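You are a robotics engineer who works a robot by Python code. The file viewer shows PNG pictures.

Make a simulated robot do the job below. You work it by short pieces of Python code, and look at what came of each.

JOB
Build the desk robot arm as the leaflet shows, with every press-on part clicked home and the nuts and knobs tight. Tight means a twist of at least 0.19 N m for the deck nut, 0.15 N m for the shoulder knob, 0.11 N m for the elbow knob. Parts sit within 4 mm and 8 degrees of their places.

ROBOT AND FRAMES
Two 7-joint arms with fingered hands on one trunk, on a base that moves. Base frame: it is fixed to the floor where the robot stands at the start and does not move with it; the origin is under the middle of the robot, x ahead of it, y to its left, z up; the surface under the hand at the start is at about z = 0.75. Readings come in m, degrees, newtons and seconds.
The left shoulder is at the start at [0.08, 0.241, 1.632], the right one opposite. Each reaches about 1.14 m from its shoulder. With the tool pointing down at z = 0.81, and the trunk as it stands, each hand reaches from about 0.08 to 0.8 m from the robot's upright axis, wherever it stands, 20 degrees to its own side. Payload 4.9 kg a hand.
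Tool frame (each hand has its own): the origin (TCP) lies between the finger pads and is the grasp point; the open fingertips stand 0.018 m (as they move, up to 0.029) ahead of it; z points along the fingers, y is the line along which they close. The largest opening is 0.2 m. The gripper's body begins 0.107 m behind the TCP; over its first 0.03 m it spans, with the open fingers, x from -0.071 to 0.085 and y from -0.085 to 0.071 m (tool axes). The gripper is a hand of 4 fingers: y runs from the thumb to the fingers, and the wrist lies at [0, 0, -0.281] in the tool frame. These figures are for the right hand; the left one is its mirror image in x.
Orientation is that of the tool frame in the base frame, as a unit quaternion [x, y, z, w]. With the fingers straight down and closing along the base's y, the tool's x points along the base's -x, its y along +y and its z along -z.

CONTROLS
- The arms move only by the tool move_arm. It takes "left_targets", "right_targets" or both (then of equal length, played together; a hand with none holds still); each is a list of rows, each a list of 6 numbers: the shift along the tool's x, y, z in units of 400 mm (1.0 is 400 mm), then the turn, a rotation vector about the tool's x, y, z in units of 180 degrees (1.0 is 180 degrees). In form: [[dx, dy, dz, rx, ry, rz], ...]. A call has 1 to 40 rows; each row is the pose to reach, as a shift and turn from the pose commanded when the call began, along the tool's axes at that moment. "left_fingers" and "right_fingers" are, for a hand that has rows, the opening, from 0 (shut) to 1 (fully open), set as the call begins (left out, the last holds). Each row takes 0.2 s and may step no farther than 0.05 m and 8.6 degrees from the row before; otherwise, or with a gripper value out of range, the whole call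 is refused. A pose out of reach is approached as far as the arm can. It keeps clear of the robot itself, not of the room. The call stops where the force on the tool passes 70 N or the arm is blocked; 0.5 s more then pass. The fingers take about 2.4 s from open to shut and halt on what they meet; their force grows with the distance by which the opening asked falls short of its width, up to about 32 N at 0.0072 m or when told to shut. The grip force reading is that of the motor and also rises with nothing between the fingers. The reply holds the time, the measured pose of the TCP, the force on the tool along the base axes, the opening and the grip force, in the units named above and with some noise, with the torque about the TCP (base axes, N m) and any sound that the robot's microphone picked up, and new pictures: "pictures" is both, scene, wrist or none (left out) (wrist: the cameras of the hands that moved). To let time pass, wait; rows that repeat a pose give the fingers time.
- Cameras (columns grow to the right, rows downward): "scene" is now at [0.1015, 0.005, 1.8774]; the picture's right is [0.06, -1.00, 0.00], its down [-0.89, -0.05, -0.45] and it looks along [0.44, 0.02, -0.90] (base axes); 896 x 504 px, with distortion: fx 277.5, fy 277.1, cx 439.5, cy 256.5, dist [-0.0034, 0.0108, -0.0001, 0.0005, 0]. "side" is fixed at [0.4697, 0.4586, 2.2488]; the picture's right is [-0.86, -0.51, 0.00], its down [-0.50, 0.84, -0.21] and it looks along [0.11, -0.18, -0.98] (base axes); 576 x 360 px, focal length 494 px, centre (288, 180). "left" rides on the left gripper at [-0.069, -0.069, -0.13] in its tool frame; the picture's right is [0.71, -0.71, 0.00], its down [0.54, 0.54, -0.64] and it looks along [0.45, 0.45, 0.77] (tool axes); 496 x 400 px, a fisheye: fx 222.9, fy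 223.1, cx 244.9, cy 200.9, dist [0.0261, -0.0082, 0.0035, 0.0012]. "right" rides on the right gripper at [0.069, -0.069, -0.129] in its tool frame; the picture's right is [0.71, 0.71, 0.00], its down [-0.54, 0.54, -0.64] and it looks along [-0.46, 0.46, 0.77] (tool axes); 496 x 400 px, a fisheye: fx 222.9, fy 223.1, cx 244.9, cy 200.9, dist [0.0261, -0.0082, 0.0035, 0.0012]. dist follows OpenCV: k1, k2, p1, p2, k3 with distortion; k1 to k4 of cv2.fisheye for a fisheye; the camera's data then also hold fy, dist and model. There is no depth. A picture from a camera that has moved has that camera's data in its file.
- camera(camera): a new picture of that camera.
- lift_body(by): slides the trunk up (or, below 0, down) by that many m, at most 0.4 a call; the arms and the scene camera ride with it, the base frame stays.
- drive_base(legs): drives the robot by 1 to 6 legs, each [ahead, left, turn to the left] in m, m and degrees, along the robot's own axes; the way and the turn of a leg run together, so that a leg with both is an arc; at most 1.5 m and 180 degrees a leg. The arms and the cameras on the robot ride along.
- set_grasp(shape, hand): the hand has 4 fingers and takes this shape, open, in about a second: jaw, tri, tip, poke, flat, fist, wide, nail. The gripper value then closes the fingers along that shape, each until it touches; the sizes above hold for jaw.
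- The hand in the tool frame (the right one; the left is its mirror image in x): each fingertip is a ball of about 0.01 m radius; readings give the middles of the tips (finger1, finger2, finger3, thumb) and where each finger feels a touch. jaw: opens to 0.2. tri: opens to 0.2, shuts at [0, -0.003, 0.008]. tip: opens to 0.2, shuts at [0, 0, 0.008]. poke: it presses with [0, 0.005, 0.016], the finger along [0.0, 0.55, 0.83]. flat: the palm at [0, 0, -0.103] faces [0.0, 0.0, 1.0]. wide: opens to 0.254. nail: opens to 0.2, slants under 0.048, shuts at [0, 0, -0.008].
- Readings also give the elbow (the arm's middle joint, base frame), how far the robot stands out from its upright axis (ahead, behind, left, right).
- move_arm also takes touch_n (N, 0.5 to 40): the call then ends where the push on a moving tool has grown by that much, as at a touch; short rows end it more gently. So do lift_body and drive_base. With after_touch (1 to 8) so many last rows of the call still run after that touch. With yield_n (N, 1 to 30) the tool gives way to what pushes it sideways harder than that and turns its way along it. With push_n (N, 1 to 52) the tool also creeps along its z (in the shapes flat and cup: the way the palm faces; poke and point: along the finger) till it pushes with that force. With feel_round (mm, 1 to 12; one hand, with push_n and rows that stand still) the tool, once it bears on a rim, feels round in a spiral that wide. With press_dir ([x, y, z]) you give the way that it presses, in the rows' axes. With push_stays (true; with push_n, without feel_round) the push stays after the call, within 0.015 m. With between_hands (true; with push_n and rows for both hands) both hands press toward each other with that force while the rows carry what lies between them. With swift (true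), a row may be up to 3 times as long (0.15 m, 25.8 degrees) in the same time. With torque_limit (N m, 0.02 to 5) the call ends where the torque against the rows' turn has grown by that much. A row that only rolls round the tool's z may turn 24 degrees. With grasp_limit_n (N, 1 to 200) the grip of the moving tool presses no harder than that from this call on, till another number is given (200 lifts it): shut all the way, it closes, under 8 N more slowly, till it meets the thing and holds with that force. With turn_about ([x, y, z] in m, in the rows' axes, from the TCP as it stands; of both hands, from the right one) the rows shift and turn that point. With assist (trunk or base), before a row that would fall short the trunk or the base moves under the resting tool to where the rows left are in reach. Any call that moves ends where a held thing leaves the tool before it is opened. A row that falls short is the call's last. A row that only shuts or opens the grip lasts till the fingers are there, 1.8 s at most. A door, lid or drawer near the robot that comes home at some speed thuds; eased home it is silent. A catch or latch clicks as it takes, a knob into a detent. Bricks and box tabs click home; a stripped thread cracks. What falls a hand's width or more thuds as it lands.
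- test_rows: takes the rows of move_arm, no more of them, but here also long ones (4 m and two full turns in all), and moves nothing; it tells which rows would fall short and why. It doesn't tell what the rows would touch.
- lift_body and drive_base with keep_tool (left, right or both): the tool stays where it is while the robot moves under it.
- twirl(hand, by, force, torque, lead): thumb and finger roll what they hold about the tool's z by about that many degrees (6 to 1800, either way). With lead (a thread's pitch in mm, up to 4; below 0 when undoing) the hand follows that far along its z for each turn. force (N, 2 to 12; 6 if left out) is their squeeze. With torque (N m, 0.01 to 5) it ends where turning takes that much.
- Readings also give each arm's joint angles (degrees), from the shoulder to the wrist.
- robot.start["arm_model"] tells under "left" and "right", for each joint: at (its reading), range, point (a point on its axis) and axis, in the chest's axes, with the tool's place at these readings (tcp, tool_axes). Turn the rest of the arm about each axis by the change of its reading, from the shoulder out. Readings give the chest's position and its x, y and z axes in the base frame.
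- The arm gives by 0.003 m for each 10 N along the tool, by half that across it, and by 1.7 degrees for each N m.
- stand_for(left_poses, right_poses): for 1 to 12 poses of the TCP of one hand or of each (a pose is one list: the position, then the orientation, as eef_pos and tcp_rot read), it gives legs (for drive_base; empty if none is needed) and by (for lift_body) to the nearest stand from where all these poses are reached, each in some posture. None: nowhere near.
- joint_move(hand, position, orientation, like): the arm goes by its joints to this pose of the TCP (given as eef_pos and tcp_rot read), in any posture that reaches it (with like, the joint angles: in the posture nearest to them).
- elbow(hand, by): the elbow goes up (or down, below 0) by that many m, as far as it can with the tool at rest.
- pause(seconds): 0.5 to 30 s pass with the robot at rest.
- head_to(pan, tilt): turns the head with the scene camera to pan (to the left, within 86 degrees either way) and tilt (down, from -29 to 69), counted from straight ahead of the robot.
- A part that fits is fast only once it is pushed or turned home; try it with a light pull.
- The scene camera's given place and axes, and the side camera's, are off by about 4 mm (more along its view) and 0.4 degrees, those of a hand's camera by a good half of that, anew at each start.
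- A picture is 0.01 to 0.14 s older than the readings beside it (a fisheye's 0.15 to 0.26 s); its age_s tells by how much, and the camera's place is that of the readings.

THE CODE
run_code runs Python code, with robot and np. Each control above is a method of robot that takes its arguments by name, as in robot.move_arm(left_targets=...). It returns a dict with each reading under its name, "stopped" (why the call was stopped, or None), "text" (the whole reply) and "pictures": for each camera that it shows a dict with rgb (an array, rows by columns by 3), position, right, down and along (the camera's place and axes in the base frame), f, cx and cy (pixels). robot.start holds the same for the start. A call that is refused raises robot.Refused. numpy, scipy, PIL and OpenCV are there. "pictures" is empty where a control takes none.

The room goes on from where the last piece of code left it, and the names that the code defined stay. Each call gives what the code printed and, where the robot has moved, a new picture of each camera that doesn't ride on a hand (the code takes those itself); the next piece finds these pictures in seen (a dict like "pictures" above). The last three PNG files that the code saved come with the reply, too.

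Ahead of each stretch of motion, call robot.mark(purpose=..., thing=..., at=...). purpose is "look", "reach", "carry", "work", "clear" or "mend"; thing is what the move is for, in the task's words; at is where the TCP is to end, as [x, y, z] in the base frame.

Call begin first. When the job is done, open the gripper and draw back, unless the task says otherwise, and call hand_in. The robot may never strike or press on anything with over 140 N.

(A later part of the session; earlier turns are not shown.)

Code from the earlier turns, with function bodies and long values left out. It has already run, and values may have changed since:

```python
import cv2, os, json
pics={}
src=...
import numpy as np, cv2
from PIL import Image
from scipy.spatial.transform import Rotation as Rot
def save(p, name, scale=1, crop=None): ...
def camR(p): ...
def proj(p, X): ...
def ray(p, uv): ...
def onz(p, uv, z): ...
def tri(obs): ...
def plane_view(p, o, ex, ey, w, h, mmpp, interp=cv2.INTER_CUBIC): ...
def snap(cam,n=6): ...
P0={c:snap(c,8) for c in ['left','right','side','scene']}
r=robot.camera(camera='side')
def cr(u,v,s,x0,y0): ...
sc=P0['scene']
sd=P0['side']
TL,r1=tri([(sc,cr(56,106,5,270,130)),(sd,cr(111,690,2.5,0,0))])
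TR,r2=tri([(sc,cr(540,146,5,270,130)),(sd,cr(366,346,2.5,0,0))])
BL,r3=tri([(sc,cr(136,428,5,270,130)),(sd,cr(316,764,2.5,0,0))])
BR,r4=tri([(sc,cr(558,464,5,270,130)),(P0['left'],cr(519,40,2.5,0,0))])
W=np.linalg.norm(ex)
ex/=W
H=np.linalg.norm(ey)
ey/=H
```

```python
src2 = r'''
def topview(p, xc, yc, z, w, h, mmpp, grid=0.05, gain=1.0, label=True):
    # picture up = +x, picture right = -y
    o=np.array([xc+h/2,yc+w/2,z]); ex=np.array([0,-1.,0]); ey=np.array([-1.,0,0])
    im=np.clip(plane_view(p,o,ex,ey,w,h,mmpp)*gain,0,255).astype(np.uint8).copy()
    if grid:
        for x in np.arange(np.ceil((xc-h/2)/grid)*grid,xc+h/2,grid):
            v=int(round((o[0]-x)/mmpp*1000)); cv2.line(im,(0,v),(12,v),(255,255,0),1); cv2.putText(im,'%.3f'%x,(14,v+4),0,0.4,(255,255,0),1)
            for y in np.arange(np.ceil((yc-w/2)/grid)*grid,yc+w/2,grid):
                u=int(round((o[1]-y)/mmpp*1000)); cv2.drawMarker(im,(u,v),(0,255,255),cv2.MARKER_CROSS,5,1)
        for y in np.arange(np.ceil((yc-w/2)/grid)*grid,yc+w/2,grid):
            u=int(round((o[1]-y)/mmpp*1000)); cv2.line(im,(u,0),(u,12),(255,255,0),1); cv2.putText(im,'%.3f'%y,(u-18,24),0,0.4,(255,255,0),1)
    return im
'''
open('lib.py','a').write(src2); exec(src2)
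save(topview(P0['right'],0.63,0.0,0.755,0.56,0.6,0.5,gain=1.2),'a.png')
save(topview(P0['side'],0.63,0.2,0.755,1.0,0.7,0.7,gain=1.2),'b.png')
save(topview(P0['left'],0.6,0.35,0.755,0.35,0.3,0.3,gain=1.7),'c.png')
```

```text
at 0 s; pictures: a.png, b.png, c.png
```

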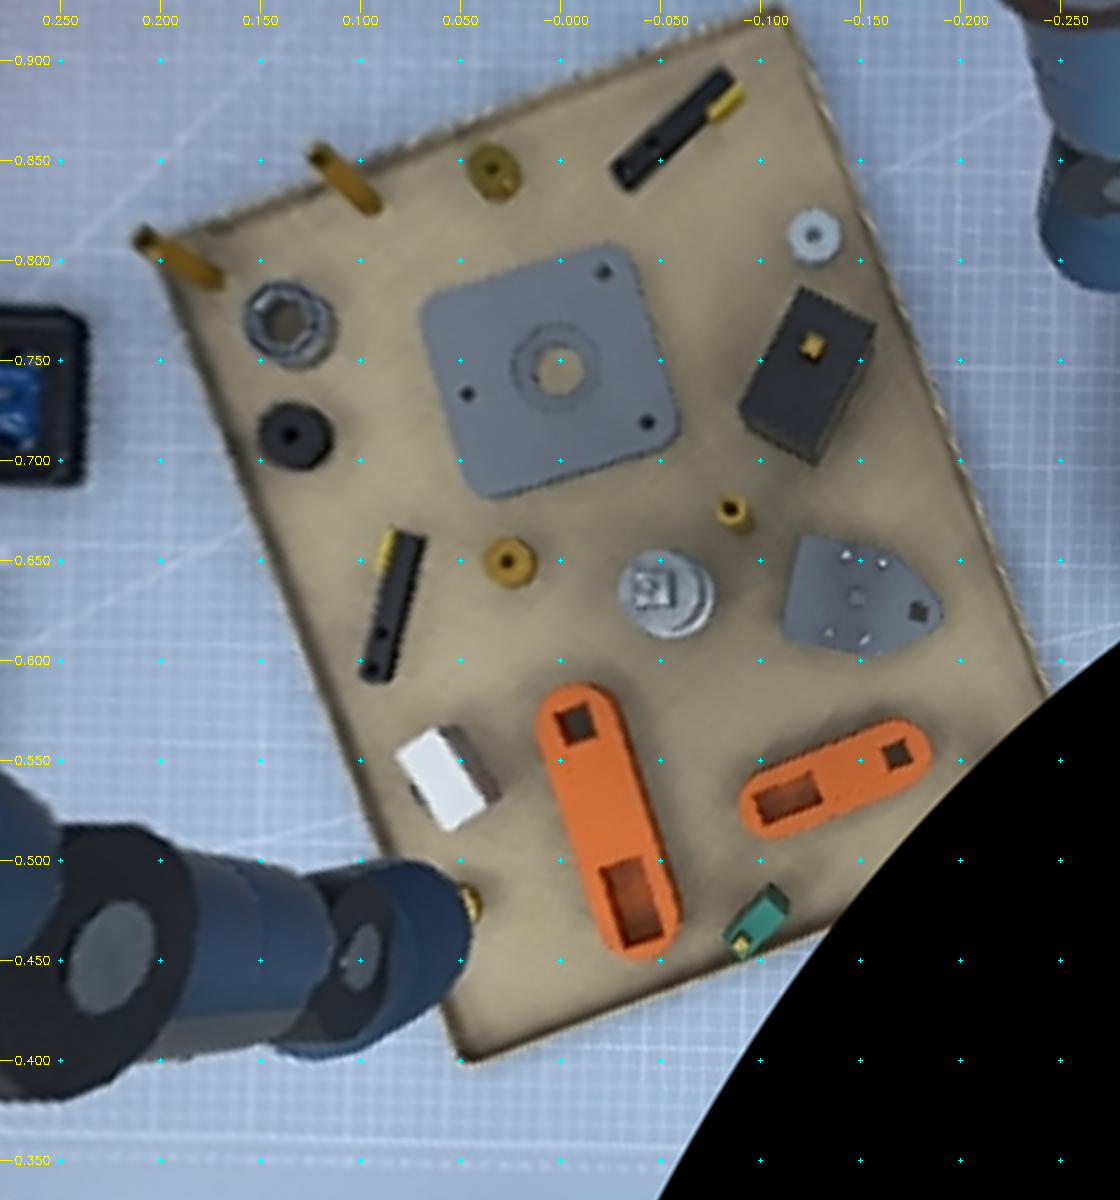

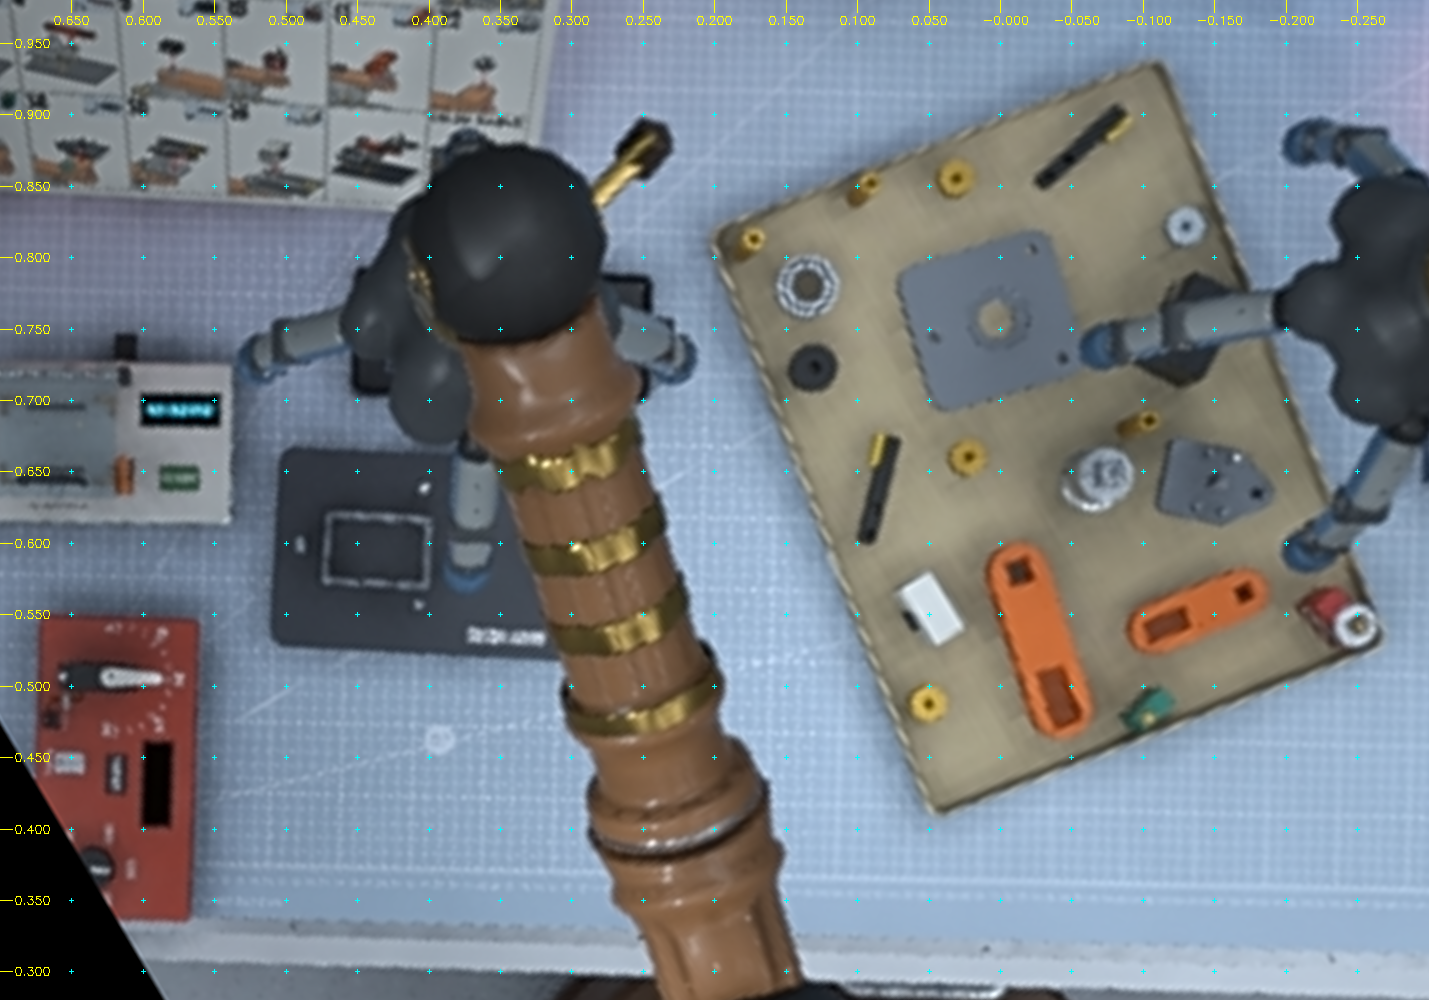

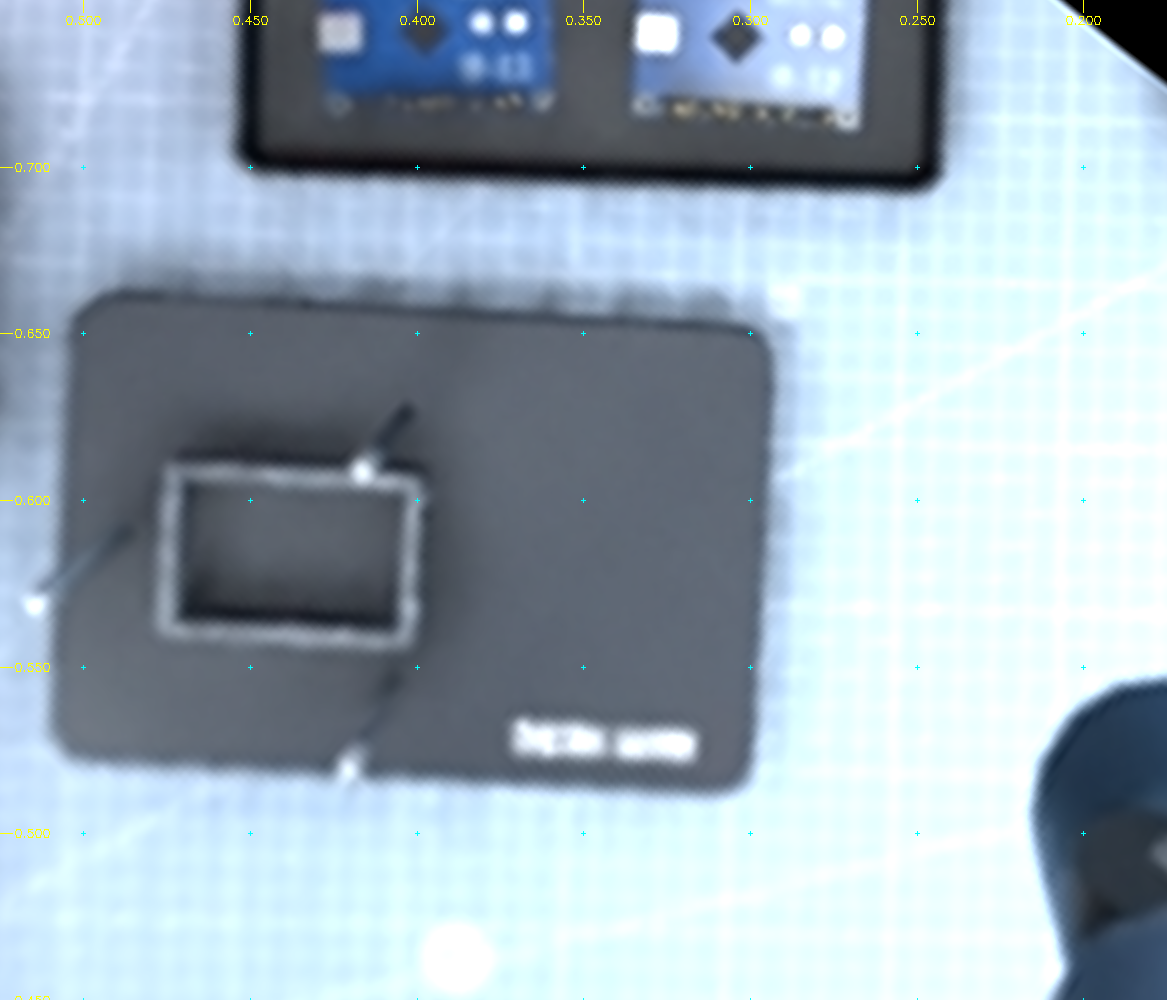

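```python
src3 = r'''
from scipy.optimize import least_squares
AM=robot.start['arm_model']
def fk(hand,q,full=False):
    m=AM[hand]; T=np.eye(4); pts=[]
    for i in range(7):
        a=np.array(m['axis'][i],float); a/=np.linalg.norm(a); p=np.array(m['point'][i])
        pts.append(T[:3,:3]@p+T[:3,3])
        R=Rot.from_rotvec(a*np.radians(q[i]-m['at'][i])).as_matrix()
        Ti=np.eye(4); Ti[:3,:3]=R; Ti[:3,3]=p-R@p; T=T@Ti
    pos=T[:3,:3]@np.array(m['tcp'])+T[:3,3]; R=T[:3,:3]@np.array(m['tool_axes']).T
    return (pos,R,np.array(pts)) if full else (pos,R)
RDOWN=np.diag([-1.,1,-1])
def Rz(d): return Rot.from_euler('z',d,degrees=True).as_matrix()
def Rdown(yaw): return Rz(yaw)@RDOWN
def ik(hand,pos,R,chest,q0,w=0.002):
    rg=np.array(AM[hand]['range']); mid=rg.mean(1); hw=(rg[:,1]-rg[:,0])/2
    def f(q):
        p,Rr=fk(hand,q)
        return np.r_[(p+chest-pos),0.2*Rot.from_matrix(Rr@R.T).as_rotvec(),w*((q-mid)/hw)**3]
    s=least_squares(f,np.clip(q0,rg[:,0]+.1,rg[:,1]-.1),bounds=(rg[:,0],rg[:,1]),x_scale=50)
    return s.x,np.linalg.norm(s.fun[:6])
'''
open('lib.py','a').write(src3); exec(src3)
np.set_printoptions(precision=4,suppress=True,linewidth=160)
q0=np.array(robot.start['right_joint angles'])
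pts={'jawfar':(0.865,-0.055,0.80),'post':(0.79,0.175,0.80),'red':(0.54,-0.23,0.79),'green':(0.475,-0.10,0.78),'nut':(0.48,0.05,0.77),'base':(0.585,0.49,0.80),'top':(0.585,0.44,0.93),'grip':(0.50,0.30,0.95)}
for by,bz in [(0.25,-0.2),(0.25,-0.27),(0.32,-0.27)]:
    ch=np.array([0.007,by,1.6327+bz]); print(by,bz)
    for k,p in pts.items():
        q,e=ik('right',np.array(p),Rdown(0),ch,q0)
        print('  ',k,np.round(q),round(e,4),np.round(fk('right',q,True)[2][3]+ch,2))
```

```text
0.25 -0.2
   jawfar [ 13.  61. -61.  17.  55. -71. -87.] 0.0002 [ 0.48 -0.04  1.24]
   post [ 14.  58. -84.  52.  61. -76. -51.] 0.0 [ 0.46 -0.05  1.2 ]
   red [  51.   10.  -27.   97.    4. -106. -113.] 0.0 [ 0.17 -0.07  1.  ]
   green [ -76.  -27.   68.  111.   26. -100.  -75.] 0.0 [ 0.07 -0.19  1.03]
   nut [  34.   -8.  -35.  111.   -5. -105.  -90.] 0.0 [0.07 0.04 0.99]
   base [-10.  58. -89.  61.  61. -76. -15.] 0.0 [0.45 0.12 1.2 ]
   top [  1.  73. -99.  83.  74. -80.  -6.] 0.0 [0.51 0.04 1.3 ]
   grip [  20.   77. -108.  112.   71.  -79.    6.] 0.0 [ 0.5  -0.1   1.32]
0.25 -0.27
   jawfar [ 25.  65. -80.  40.  67. -78. -74.] 0.0 [ 0.47 -0.13  1.19]
   post [ 19.  66. -90.  61.  69. -78. -45.] 0.0 [ 0.48 -0.08  1.18]
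   red [   6.   12.   24.  104.   -6. -115. -123.] 0.0 [ 0.21 -0.02  0.93]
   green [  95.  -12.  -72.  119.  -12. -115. -119.] 0.0002 [0.13 0.08 0.92]
   nut [  34.   -5.  -37.  119.   -4. -115.  -88.] 0.0 [0.09 0.03 0.91]
   base [ -7.  66. -94.  70.  69. -78. -10.] 0.0 [0.48 0.1  1.18]
   top [  2.  80. -98.  87.  80. -81.  -3.] 0.0 [0.52 0.04 1.28]
   grip [  20.   84. -104.  116.   79.  -81.    7.] 0.0 [ 0.51 -0.11  1.31]
0.32 -0.27
   jawfar [ 27.  66. -78.  35.  66. -77. -82.] 0.0 [ 0.46 -0.07  1.19]
   post [ 26.  66. -92.  65.  69. -78. -48.] 0.0 [ 0.46 -0.06  1.18]
   red [  83.   74. -114.   98.   70.  -70.  -68.] 0.0 [ 0.17 -0.34  1.22]
   green [  36.   -0.  -12.  116.   -0. -115. -115.] 0.0037 [0.12 0.06 0.92]
   nut [ -47.   -7.   48.  119.    5. -115.  -88.] 0.0 [0.09 0.04 0.92]
   base [  3.  66. -99.  80.  68. -78.  -8.] 0.0 [0.49 0.1  1.18]
   top [  11.   80. -100.   96.   80.  -81.   -3.] 0.0 [0.52 0.04 1.28]
   grip [  30.   84. -105.  122.   77.  -80.    4.] 0.0 [ 0.49 -0.11  1.31]
at 0 s; pictures: none, as the robot has not moved
```

```python
r=robot.camera(camera='right'); print(r.keys()); 
for i in range(4):
    r=robot.camera(camera='right'); p=r['pictures']['right']; print(p['position'],p['along'],p['right'],p['age_s'], r.get('right_eef_pos'), r.get('t'))
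print([m for m in dir(robot) if not m.startswith('_')])
# positions of tall things nearby
print('green book', tri([(P0['scene'],(262,186)),(P0['side'],cr(237,805,2.5,0,0))]), onz(P0['scene'],(291,217),0.75), onz(P0['scene'],(277,243),0.75))
print('pink book', onz(P0['scene'],cr(655,308,5,270,130),0.75),'yellow', onz(P0['scene'],cr(828,330,5,270,130),0.75))
save(P0['scene'],'a.png',2.5,(150,100,700,400))
```

```text
dict_keys(['stopped', 'text', 'taken', 'pictures'])
[ 0.6034 -0.1409  1.2068] [ 0.4542  0.4542 -0.7664] [-0.706   0.7082  0.0013] 0.211 None None
[ 0.6034 -0.1409  1.2068] [ 0.4542  0.4542 -0.7664] [-0.706   0.7082  0.0013] 0.211 None None
[ 0.6034 -0.1409  1.2068] [ 0.4542  0.4542 -0.7664] [-0.706   0.7082  0.0013] 0.211 None None
[ 0.6034 -0.1409  1.2068] [ 0.4542  0.4542 -0.7664] [-0.706   0.7082  0.0013] 0.211 None None
['Refused', 'start']
green book (array([0.8344, 0.779 , 0.9796]), [0.003950244864099955, 0.00395024486409987]) [0.8358 0.773  0.75  ] [0.6886 0.795  0.75  ]
pink book [1.0252 0.2573 0.75  ] yellow [1.0069 0.0778 0.75  ]
at 0 s; pictures: a.png
```

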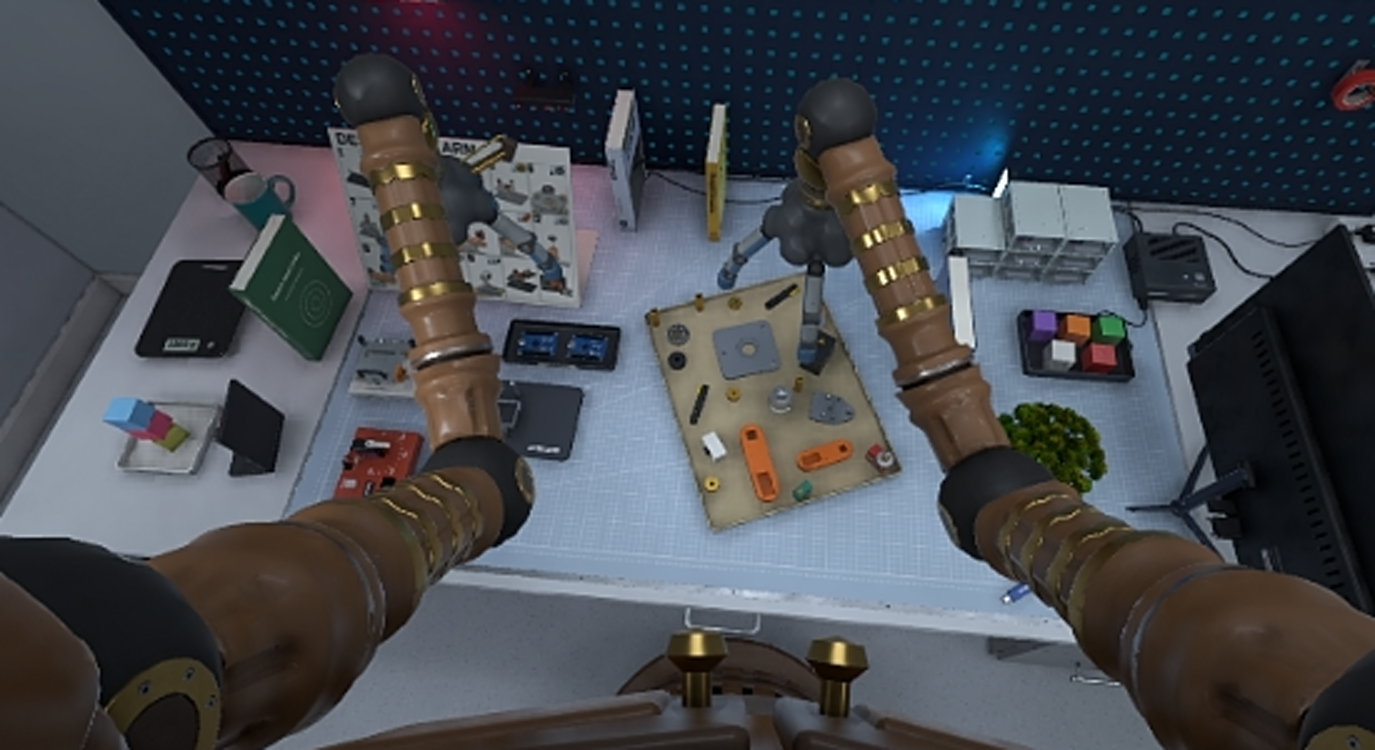

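```python
src4 = r'''
from scipy.spatial.transform import Slerp
import pickle
def pose_of(r,hand='right'):
    return np.array(r[hand+'_eef_pos'],float), Rot.from_quat(r[hand+'_tcp_rot']).as_matrix()
def dense(wps,blend=0.04,n=400):
    # wps: list of (pos,R); corners are rounded over 'blend' m
    P=np.array([w[0] for w in wps]); Rs=Rot.from_matrix([w[1] for w in wps])
    seg=[max(np.linalg.norm(P[i+1]-P[i]),(Rs[i+1]*Rs[i].inv()).magnitude()*0.333,1e-6) for i in range(len(P)-1)]
    s=np.r_[0,np.cumsum(seg)]; sl=Slerp(s,Rs); t=np.linspace(0,s[-1],n)
    f=lambda u:np.stack([np.interp(u,s,P[:,k]) for k in range(3)],-1)
    X=f(t)
    for i in range(1,len(P)-1):
        b=min(blend,seg[i-1]*0.5,seg[i]*0.5); m=(t>s[i]-b)&(t<s[i]+b); u=((t[m]-s[i]+b)/(2*b))[:,None]
        X[m]=(1-u)**2*f(s[i]-b)+2*u*(1-u)*P[i]+u**2*f(s[i]+b)
    return X,sl(np.clip(t,0,s[-1]))
def sample(wps,step=0.045,deg=8.0,nrows=None,blend=0.04,ease=True):
    X,Rs=dense(wps,blend)
    d=np.maximum(np.linalg.norm(np.diff(X,axis=0),axis=1)/step,np.degrees((Rs[1:]*Rs[:-1].inv()).magnitude())/deg)+1e-9
    c=np.r_[0,np.cumsum(d)]; L=c[-1]
    N=max(1,int(np.ceil(L-1e-3)))
    if ease and N>=3: N+=1
    if nrows: N=nrows
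    w=np.ones(N)
    if ease and N>=4: w[0]=w[-1]=0.5
    u=np.clip(np.cumsum(w)/w.sum()*L,0,L); sl=Slerp(c,Rs)
    Xs=np.stack([np.interp(u,c,X[:,k]) for k in range(3)],-1)
    return list(zip(Xs,sl(u).as_matrix()))
def rows_from(p0,R0,poses):
    return [[float(v) for v in np.r_[R0.T@(p-p0)/0.4,Rot.from_matrix(R0.T@R).as_rotvec()/np.pi]] for p,R in poses]
LOG=[]; CMD={}
def note(r,hand='right',quiet=False):
    global LAST
    LAST=r; LOG.append({k:v for k,v in r.items() if k!='pictures'})
    if not quiet:
        p,R=pose_of(r,hand)
        print('t',r['t'],'stop:',r['stopped'],'pos',p,'yaw %.2f tilt %.2f'%(yaw_of(R),np.degrees(np.arccos(np.clip(-R[2,2],-1,1)))),'F',r[hand+'_force'],'M',r[hand+'_moment'],'open',r[hand+'_opening'],'grip',r[hand+'_grip_force'])
        known={'t','stopped','text','pictures','trunk travel left (down, up)','robot x, y, heading','stands out','chest position','chest axes','head pan, tilt'}|{h+'_'+k for h in('left','right') for k in ['eef_pos','tcp_rot','force','moment','opening','grip_force','shape','fingertips','joint angles','elbow']}
        for k in r:
            if k not in known: print('   ',k,':',r[k])
    return r
def yaw_of(R):
    M=R@RDOWN; return np.degrees(np.arctan2(M[1,0]-M[0,1],M[0,0]+M[1,1]))
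'''
open('lib.py','a').write(src4); exec(src4)
robot.mark(purpose="reach",thing="stand between the tray and the base plate",at=[0.673,0.18,1.079])
r=note(robot.drive_base(legs=[[0,0.25,0]])); print(r['text'])
P1={'right':snap('right',8),'scene':snap('scene',4),'left':snap('left',4)}
save(P1['right'],'r.png',2.5)
```

```text
t 2.5 stop: None pos [0.6737 0.1822 1.0785] yaw 0.11 tilt 0.26 F [-0.6, 0.8, 0.6] M [-0.03, 0.03, 0.01] open 0.2001 grip 0.1
t: 2.5
left_eef_pos: [0.6631, 0.6465, 1.0932]
left_tcp_rot: [-0.001, 1.0, -0.002, -0.001]
left_force: [0.3, -0.2, -0.8]
left_moment: [0.02, 0.02, 0.0]
left_opening: 0.2
left_grip_force: 0.1
left_shape: jaw
left_fingertips: [[-0.11, 0.0, 0.0085], [0.0004, 0.1102, 0.0081], [0.1095, -0.0001, 0.0078], [0.0006, -0.1096, 0.0086]]
left_joint angles: [1.4, 23.1, 17.3, 93.7, -7.4, -115.6, 69.4]
left_elbow: [0.2922, 0.5089, 1.2359]
right_eef_pos: [0.6737, 0.1822, 1.0785]
right_tcp_rot: [-0.001, 1.0, -0.002, -0.001]
right_force: [-0.6, 0.8, 0.6]
right_moment: [-0.03, 0.03, 0.01]
right_opening: 0.2001
right_grip_force: 0.1
right_shape: jaw
right_fingertips: [[0.1093, 0.0005, 0.0083], [-0.0007, 0.1084, 0.0081], [-0.11, -0.0003, 0.0079], [-0.0003, -0.1098, 0.0085]]
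right_joint angles: [3.9, 25.5, -27.3, 89.6, 12.2, -112.1, -64.3]
right_elbow: [0.3075, 0.0167, 1.2434]
trunk travel left (down, up): [-0.65, 0.19]
robot x, y, heading: [0.0018, 0.2515, 0.2]
stands out: [0.794, 0.3, 0.514, 0.322]
chest position: [0.0067, 0.254, 1.6314]
chest axes: [[1.0, 0.0012, -0.0044], [-0.0012, 1.0, -0.0016], [0.0044, 0.0016, 1.0]]
head pan, tilt: [3.3, 63.3]
at 3 s; pictures: scene, side, r.png
```

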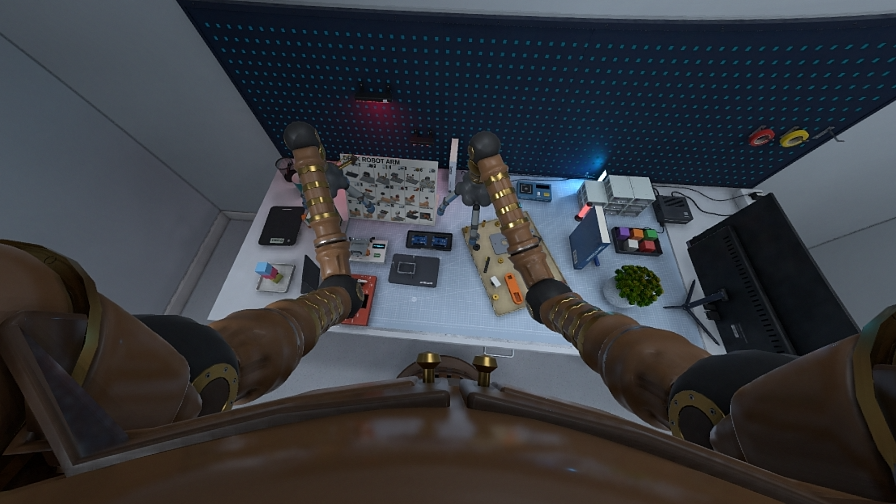

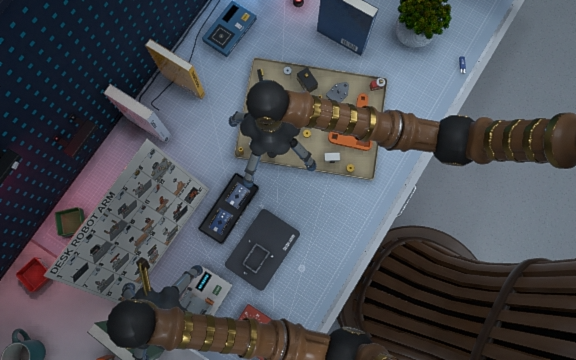

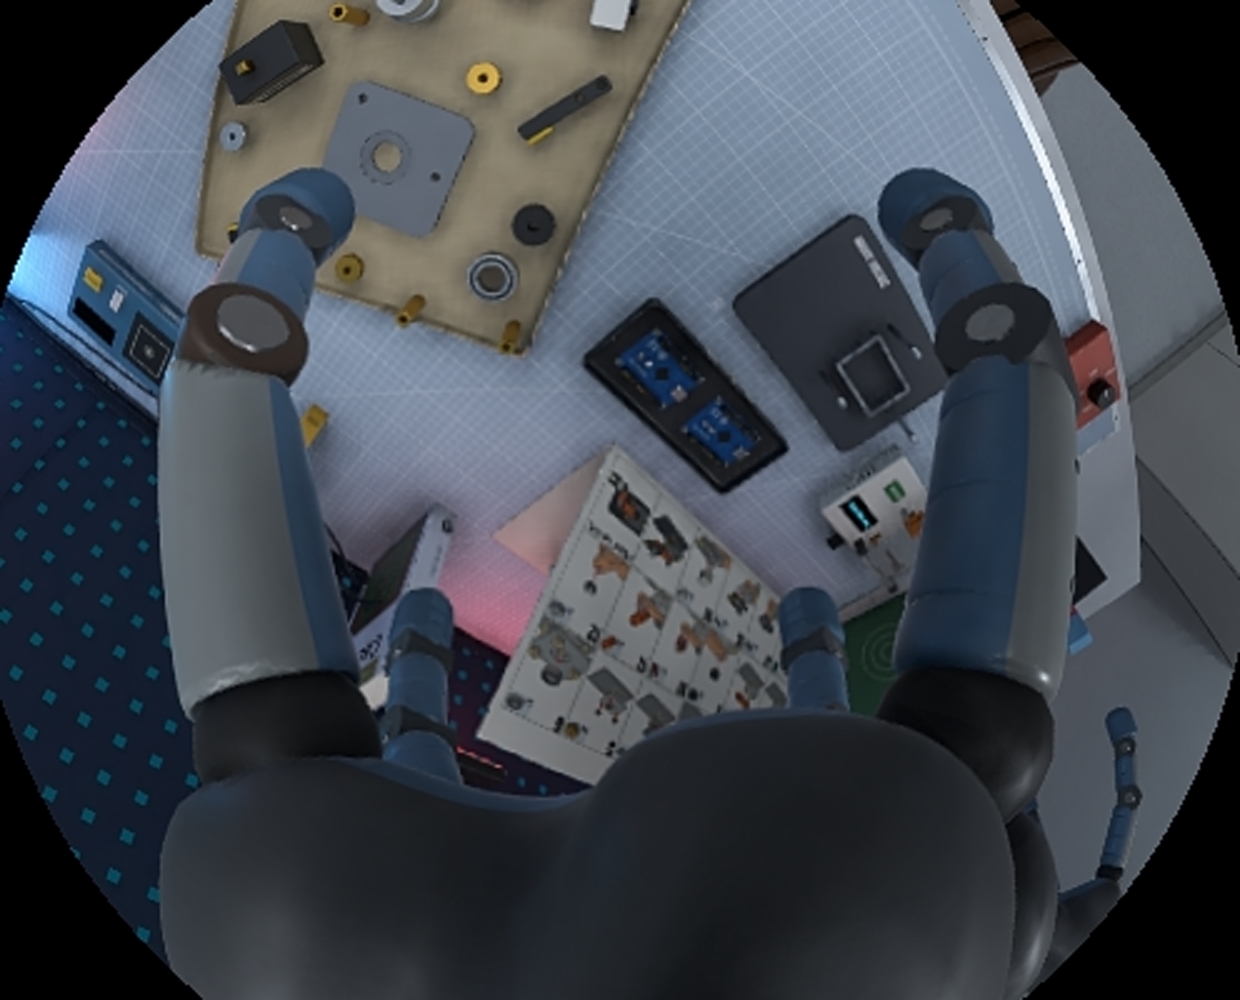

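```python
r1=P1['right']; s1=P1['scene']
TR2=tri([(sc,cr(540,146,5,270,130)),(sd,cr(366,346,2.5,0,0)),(r1,cr(478,737,2.5,0,0))])
BR2=tri([(sc,cr(558,464,5,270,130)),(P0['left'],cr(519,40,2.5,0,0)),(r1,cr(617,443,2.5,0,0))])
print(TR2,BR2)
TRl=TR2[0]; BRl=BR2[0]
ex=np.array([-0.04,-1,0.]); ex/=np.linalg.norm(ex); ey=BRl-TRl; ey-=ex*(ey@ex); print(np.linalg.norm(ey)); ey/=np.linalg.norm(ey); nL=np.cross(ey,ex); TLl=TRl-0.42*ex
print(ey,nL)
def Ry(d): return Rot.from_euler('y',d,degrees=True).as_matrix()
def Rx(d): return Rot.from_euler('x',d,degrees=True).as_matrix()
CT=np.array([0.069,-0.069,-0.129])
Rl=Ry(-41)@Rdown(-45)
tgt=TLl+0.295*ex+0.18*ey; camp=tgt+0.228*nL; pl=camp-Rl@CT
tips=np.array([[0.11,0,0.008],[0,0.11,0.008],[-0.11,0,0.008],[0,-0.11,0.008]])@Rl.T+pl
print(pl,camp,(tips-TLl)@nL-0.01,tips)
pL,RL=pose_of(LAST,'left'); pR,RR=pose_of(LAST,'right')
parkL=(np.array([0.52,0.92,1.26]),Rz(35)@Ry(-28)@RDOWN)
sR=sample([(pR,RR),(pl+[0,0,0.2],Rl)]); sL=sample([(pL,RL),parkL]); n=max(len(sR),len(sL))
sR=sample([(pR,RR),(pl+[0,0,0.2],Rl)],nrows=n); sL=sample([(pL,RL),parkL],nrows=n)
rowsR=rows_from(pR,RR,sR); rowsL=rows_from(pL,RL,sL)
print(n, robot.test_rows(left_targets=rowsL,right_targets=rowsR)['text'])
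```

```text
(array([0.9796, 0.3231, 1.0074]), [0.005618088843052484, 0.002302268568659248, 0.0074021518940912065]) (array([0.8213, 0.3278, 0.7561]), [0.004178001377072886, 0.0028178162436956066, 0.0066017804924931485])
0.2970469877703763
[-0.5326  0.0213 -0.8461] [-0.8454  0.0338  0.533 ]
[0.8543 0.4595 0.9433] [0.696  0.4595 0.9767] [0.0838 0.039  0.0337 0.0786] [[0.8008 0.5373 0.8862]
 [0.9182 0.5373 0.9883]
 [0.9182 0.3817 0.9883]
 [0.8008 0.3817 0.8862]]
9 every row is in reach
left fingertips at the last pose, as now bent (base frame): [[0.602, 0.975, 1.308], [0.459, 1.01, 1.256], [0.442, 0.864, 1.204], [0.585, 0.829, 1.255]]
right fingertips at the last pose, as now bent (base frame): [[0.801, 0.535, 1.089], [0.917, 0.534, 1.191], [0.917, 0.38, 1.19], [0.8, 0.38, 1.088]]
at 3 s; pictures: scene, side
```

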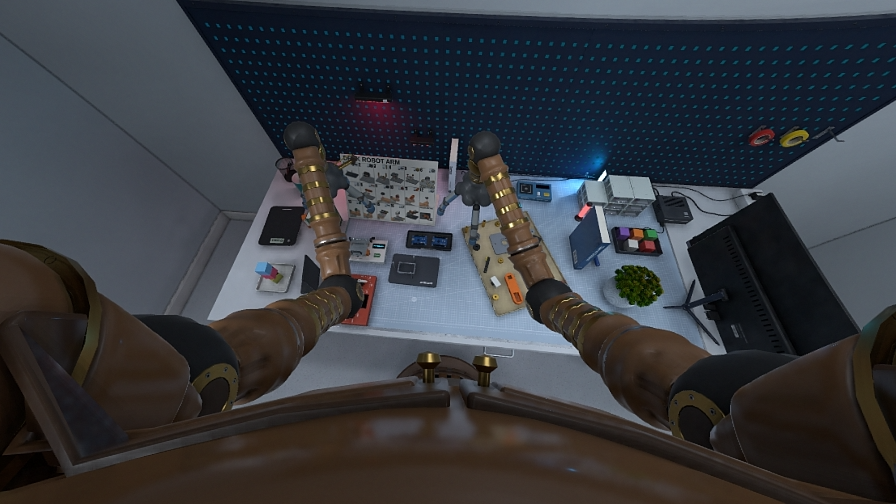

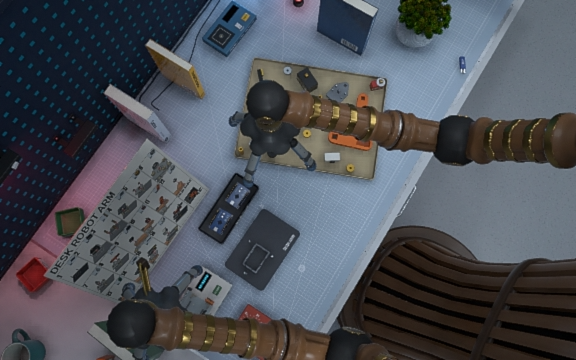

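```python
robot.mark(purpose="look",thing="leaflet",at=[float(v) for v in pl])
r=note(robot.move_arm(left_targets=rowsL,right_targets=rowsR))
print(r['left_eef_pos'],r['chest position'])
PA=snap('right',4)
if r['stopped'] is None:
    r=note(robot.lift_body(by=-0.205))
    print(r['left_eef_pos'],r['chest position'],r['right_joint angles'])
PL=snap('right',16)
save(PL,'r.png',2.5)
save(plane_view(PL,TLl,ex,ey,0.43,0.31,0.28)*1.4,'a.png')
```

```text
t 5.5 stop: None pos [0.8556 0.4573 1.1433] yaw -45.19 tilt 41.07 F [-0.5, 0.2, -0.5] M [-0.01, 0.01, 0.02] open 0.2001 grip 0.0
    left joints allow a turn about the tool's z of : [260.0, -200.0]
    right joints allow a turn about the tool's z of : [190.0, -230.0]
[0.5186, 0.9174, 1.2612] [0.0073, 0.257, 1.6324]
t 8.6 stop: None pos [0.8556 0.4574 0.9411] yaw -45.19 tilt 41.02 F [0.1, 0.2, -1.0] M [-0.02, 0.02, 0.04] open 0.2001 grip 0.1
[0.5198, 0.9176, 1.0568] [0.0056, 0.2553, 1.4275] [-24.2, 42.3, -25.3, 61.0, -13.2, -71.3, 4.2]
at 9 s; pictures: scene, side, r.png, a.png
```

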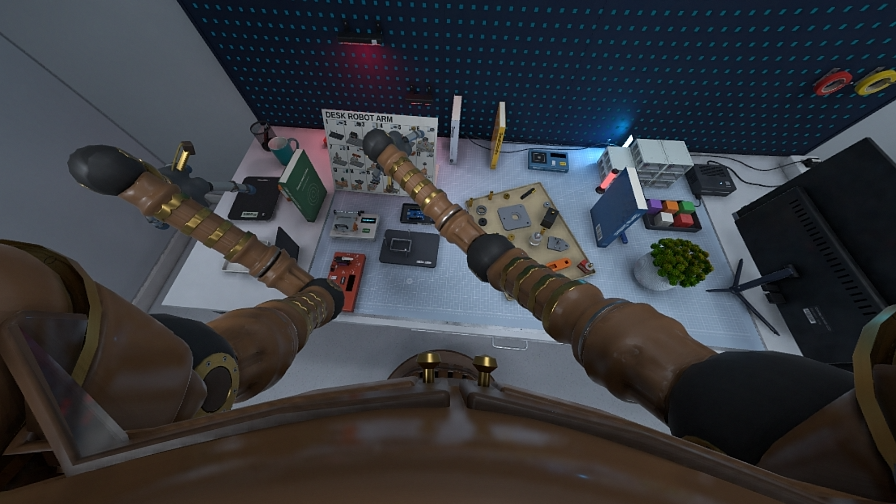

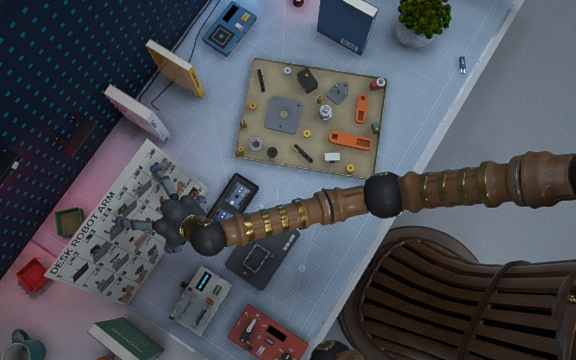

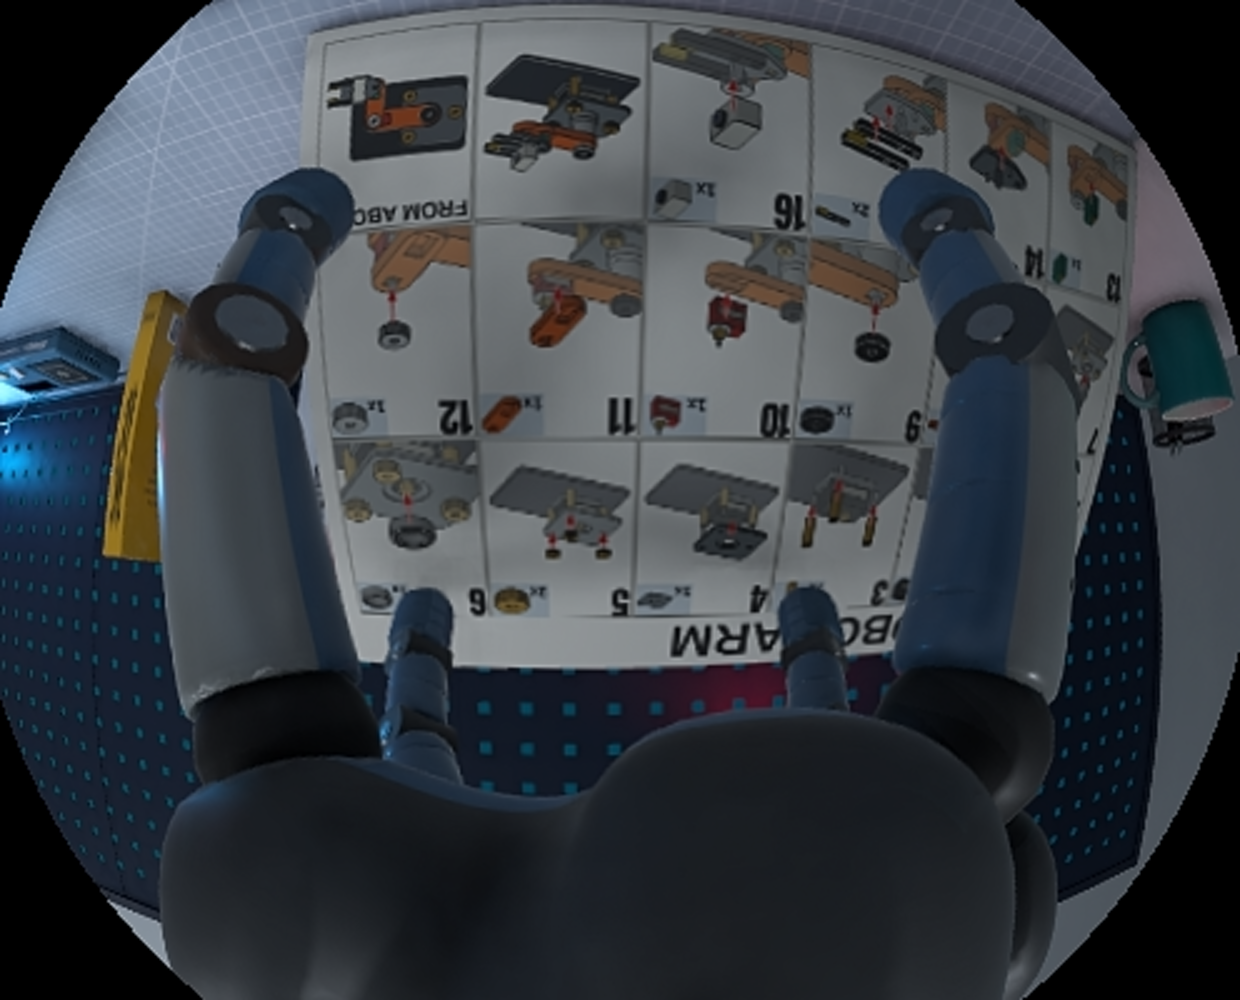

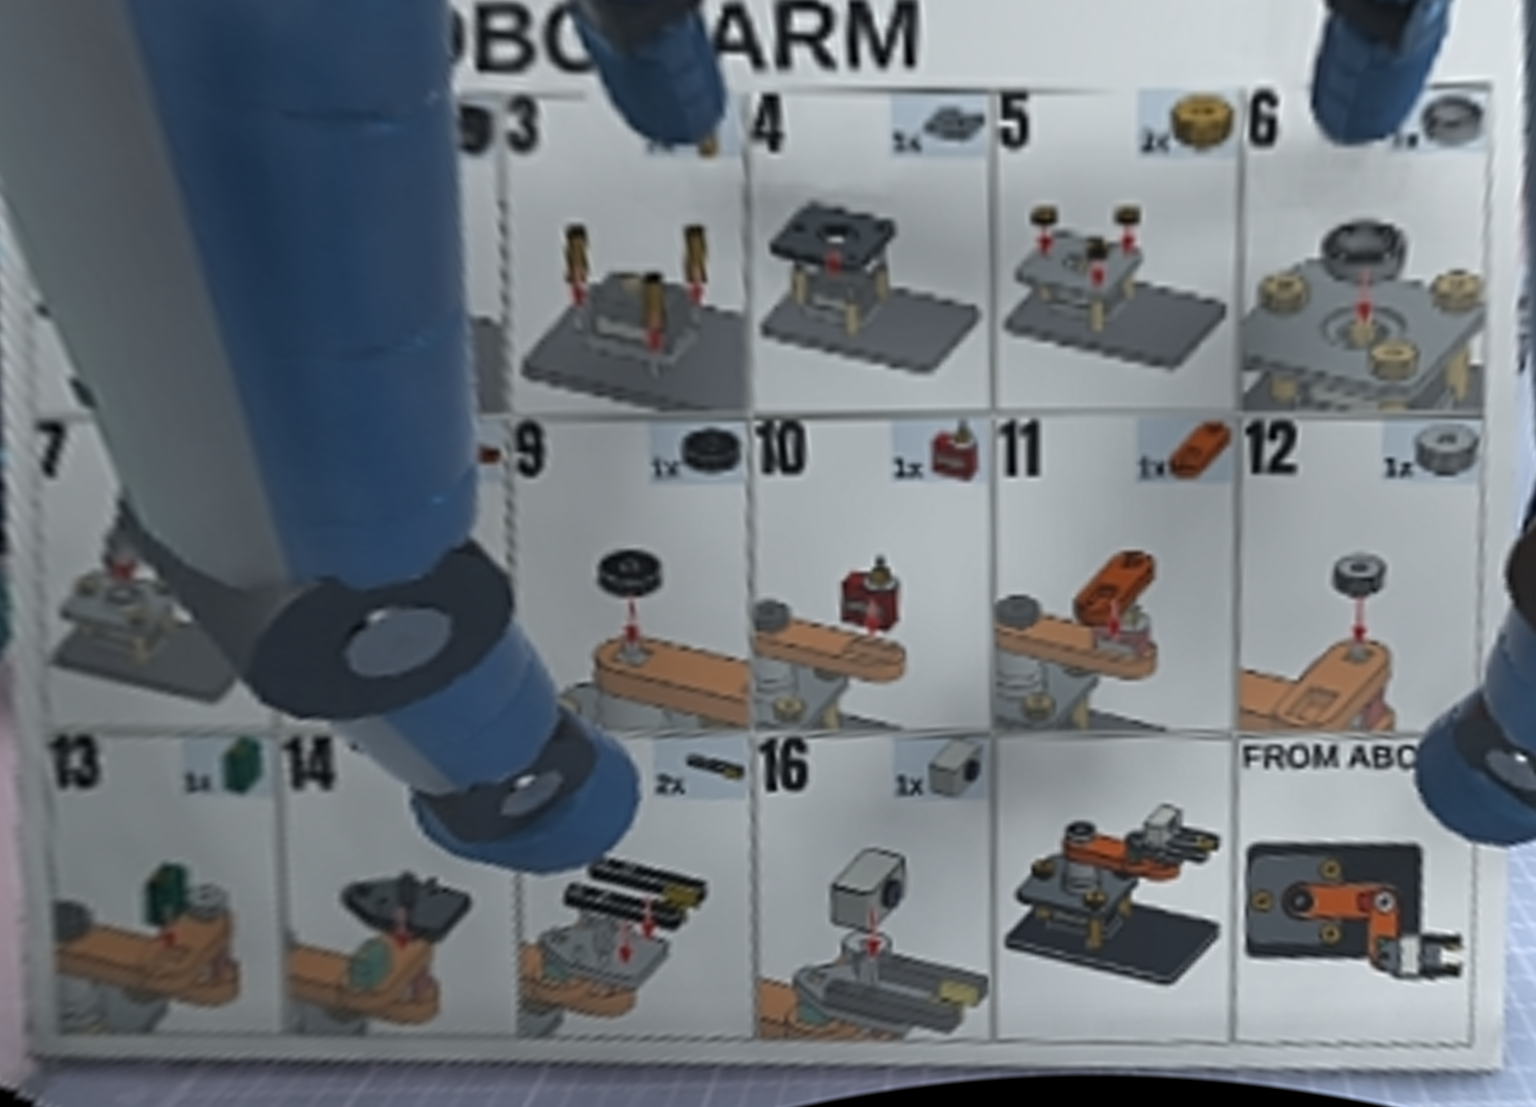

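```python
def lv(u0,v0,w,h,mm=0.12,p=None,g=1.5):
    return plane_view(p or PL,TLl+u0*ex+v0*ey,ex,ey,w,h,mm,cv2.INTER_LANCZOS4)*g
save(lv(0.275,0.215,0.145,0.07,0.1),'a.png')
save(lv(0.14,0.215,0.145,0.08,0.1),'b.png')
save(np.vstack([lv(0.005,0.225,0.145,0.07,0.1),lv(0.21,0.14,0.145,0.07,0.1)]),'c.png')
```

```text
at 9 s; pictures: a.png, b.png, c.png
```

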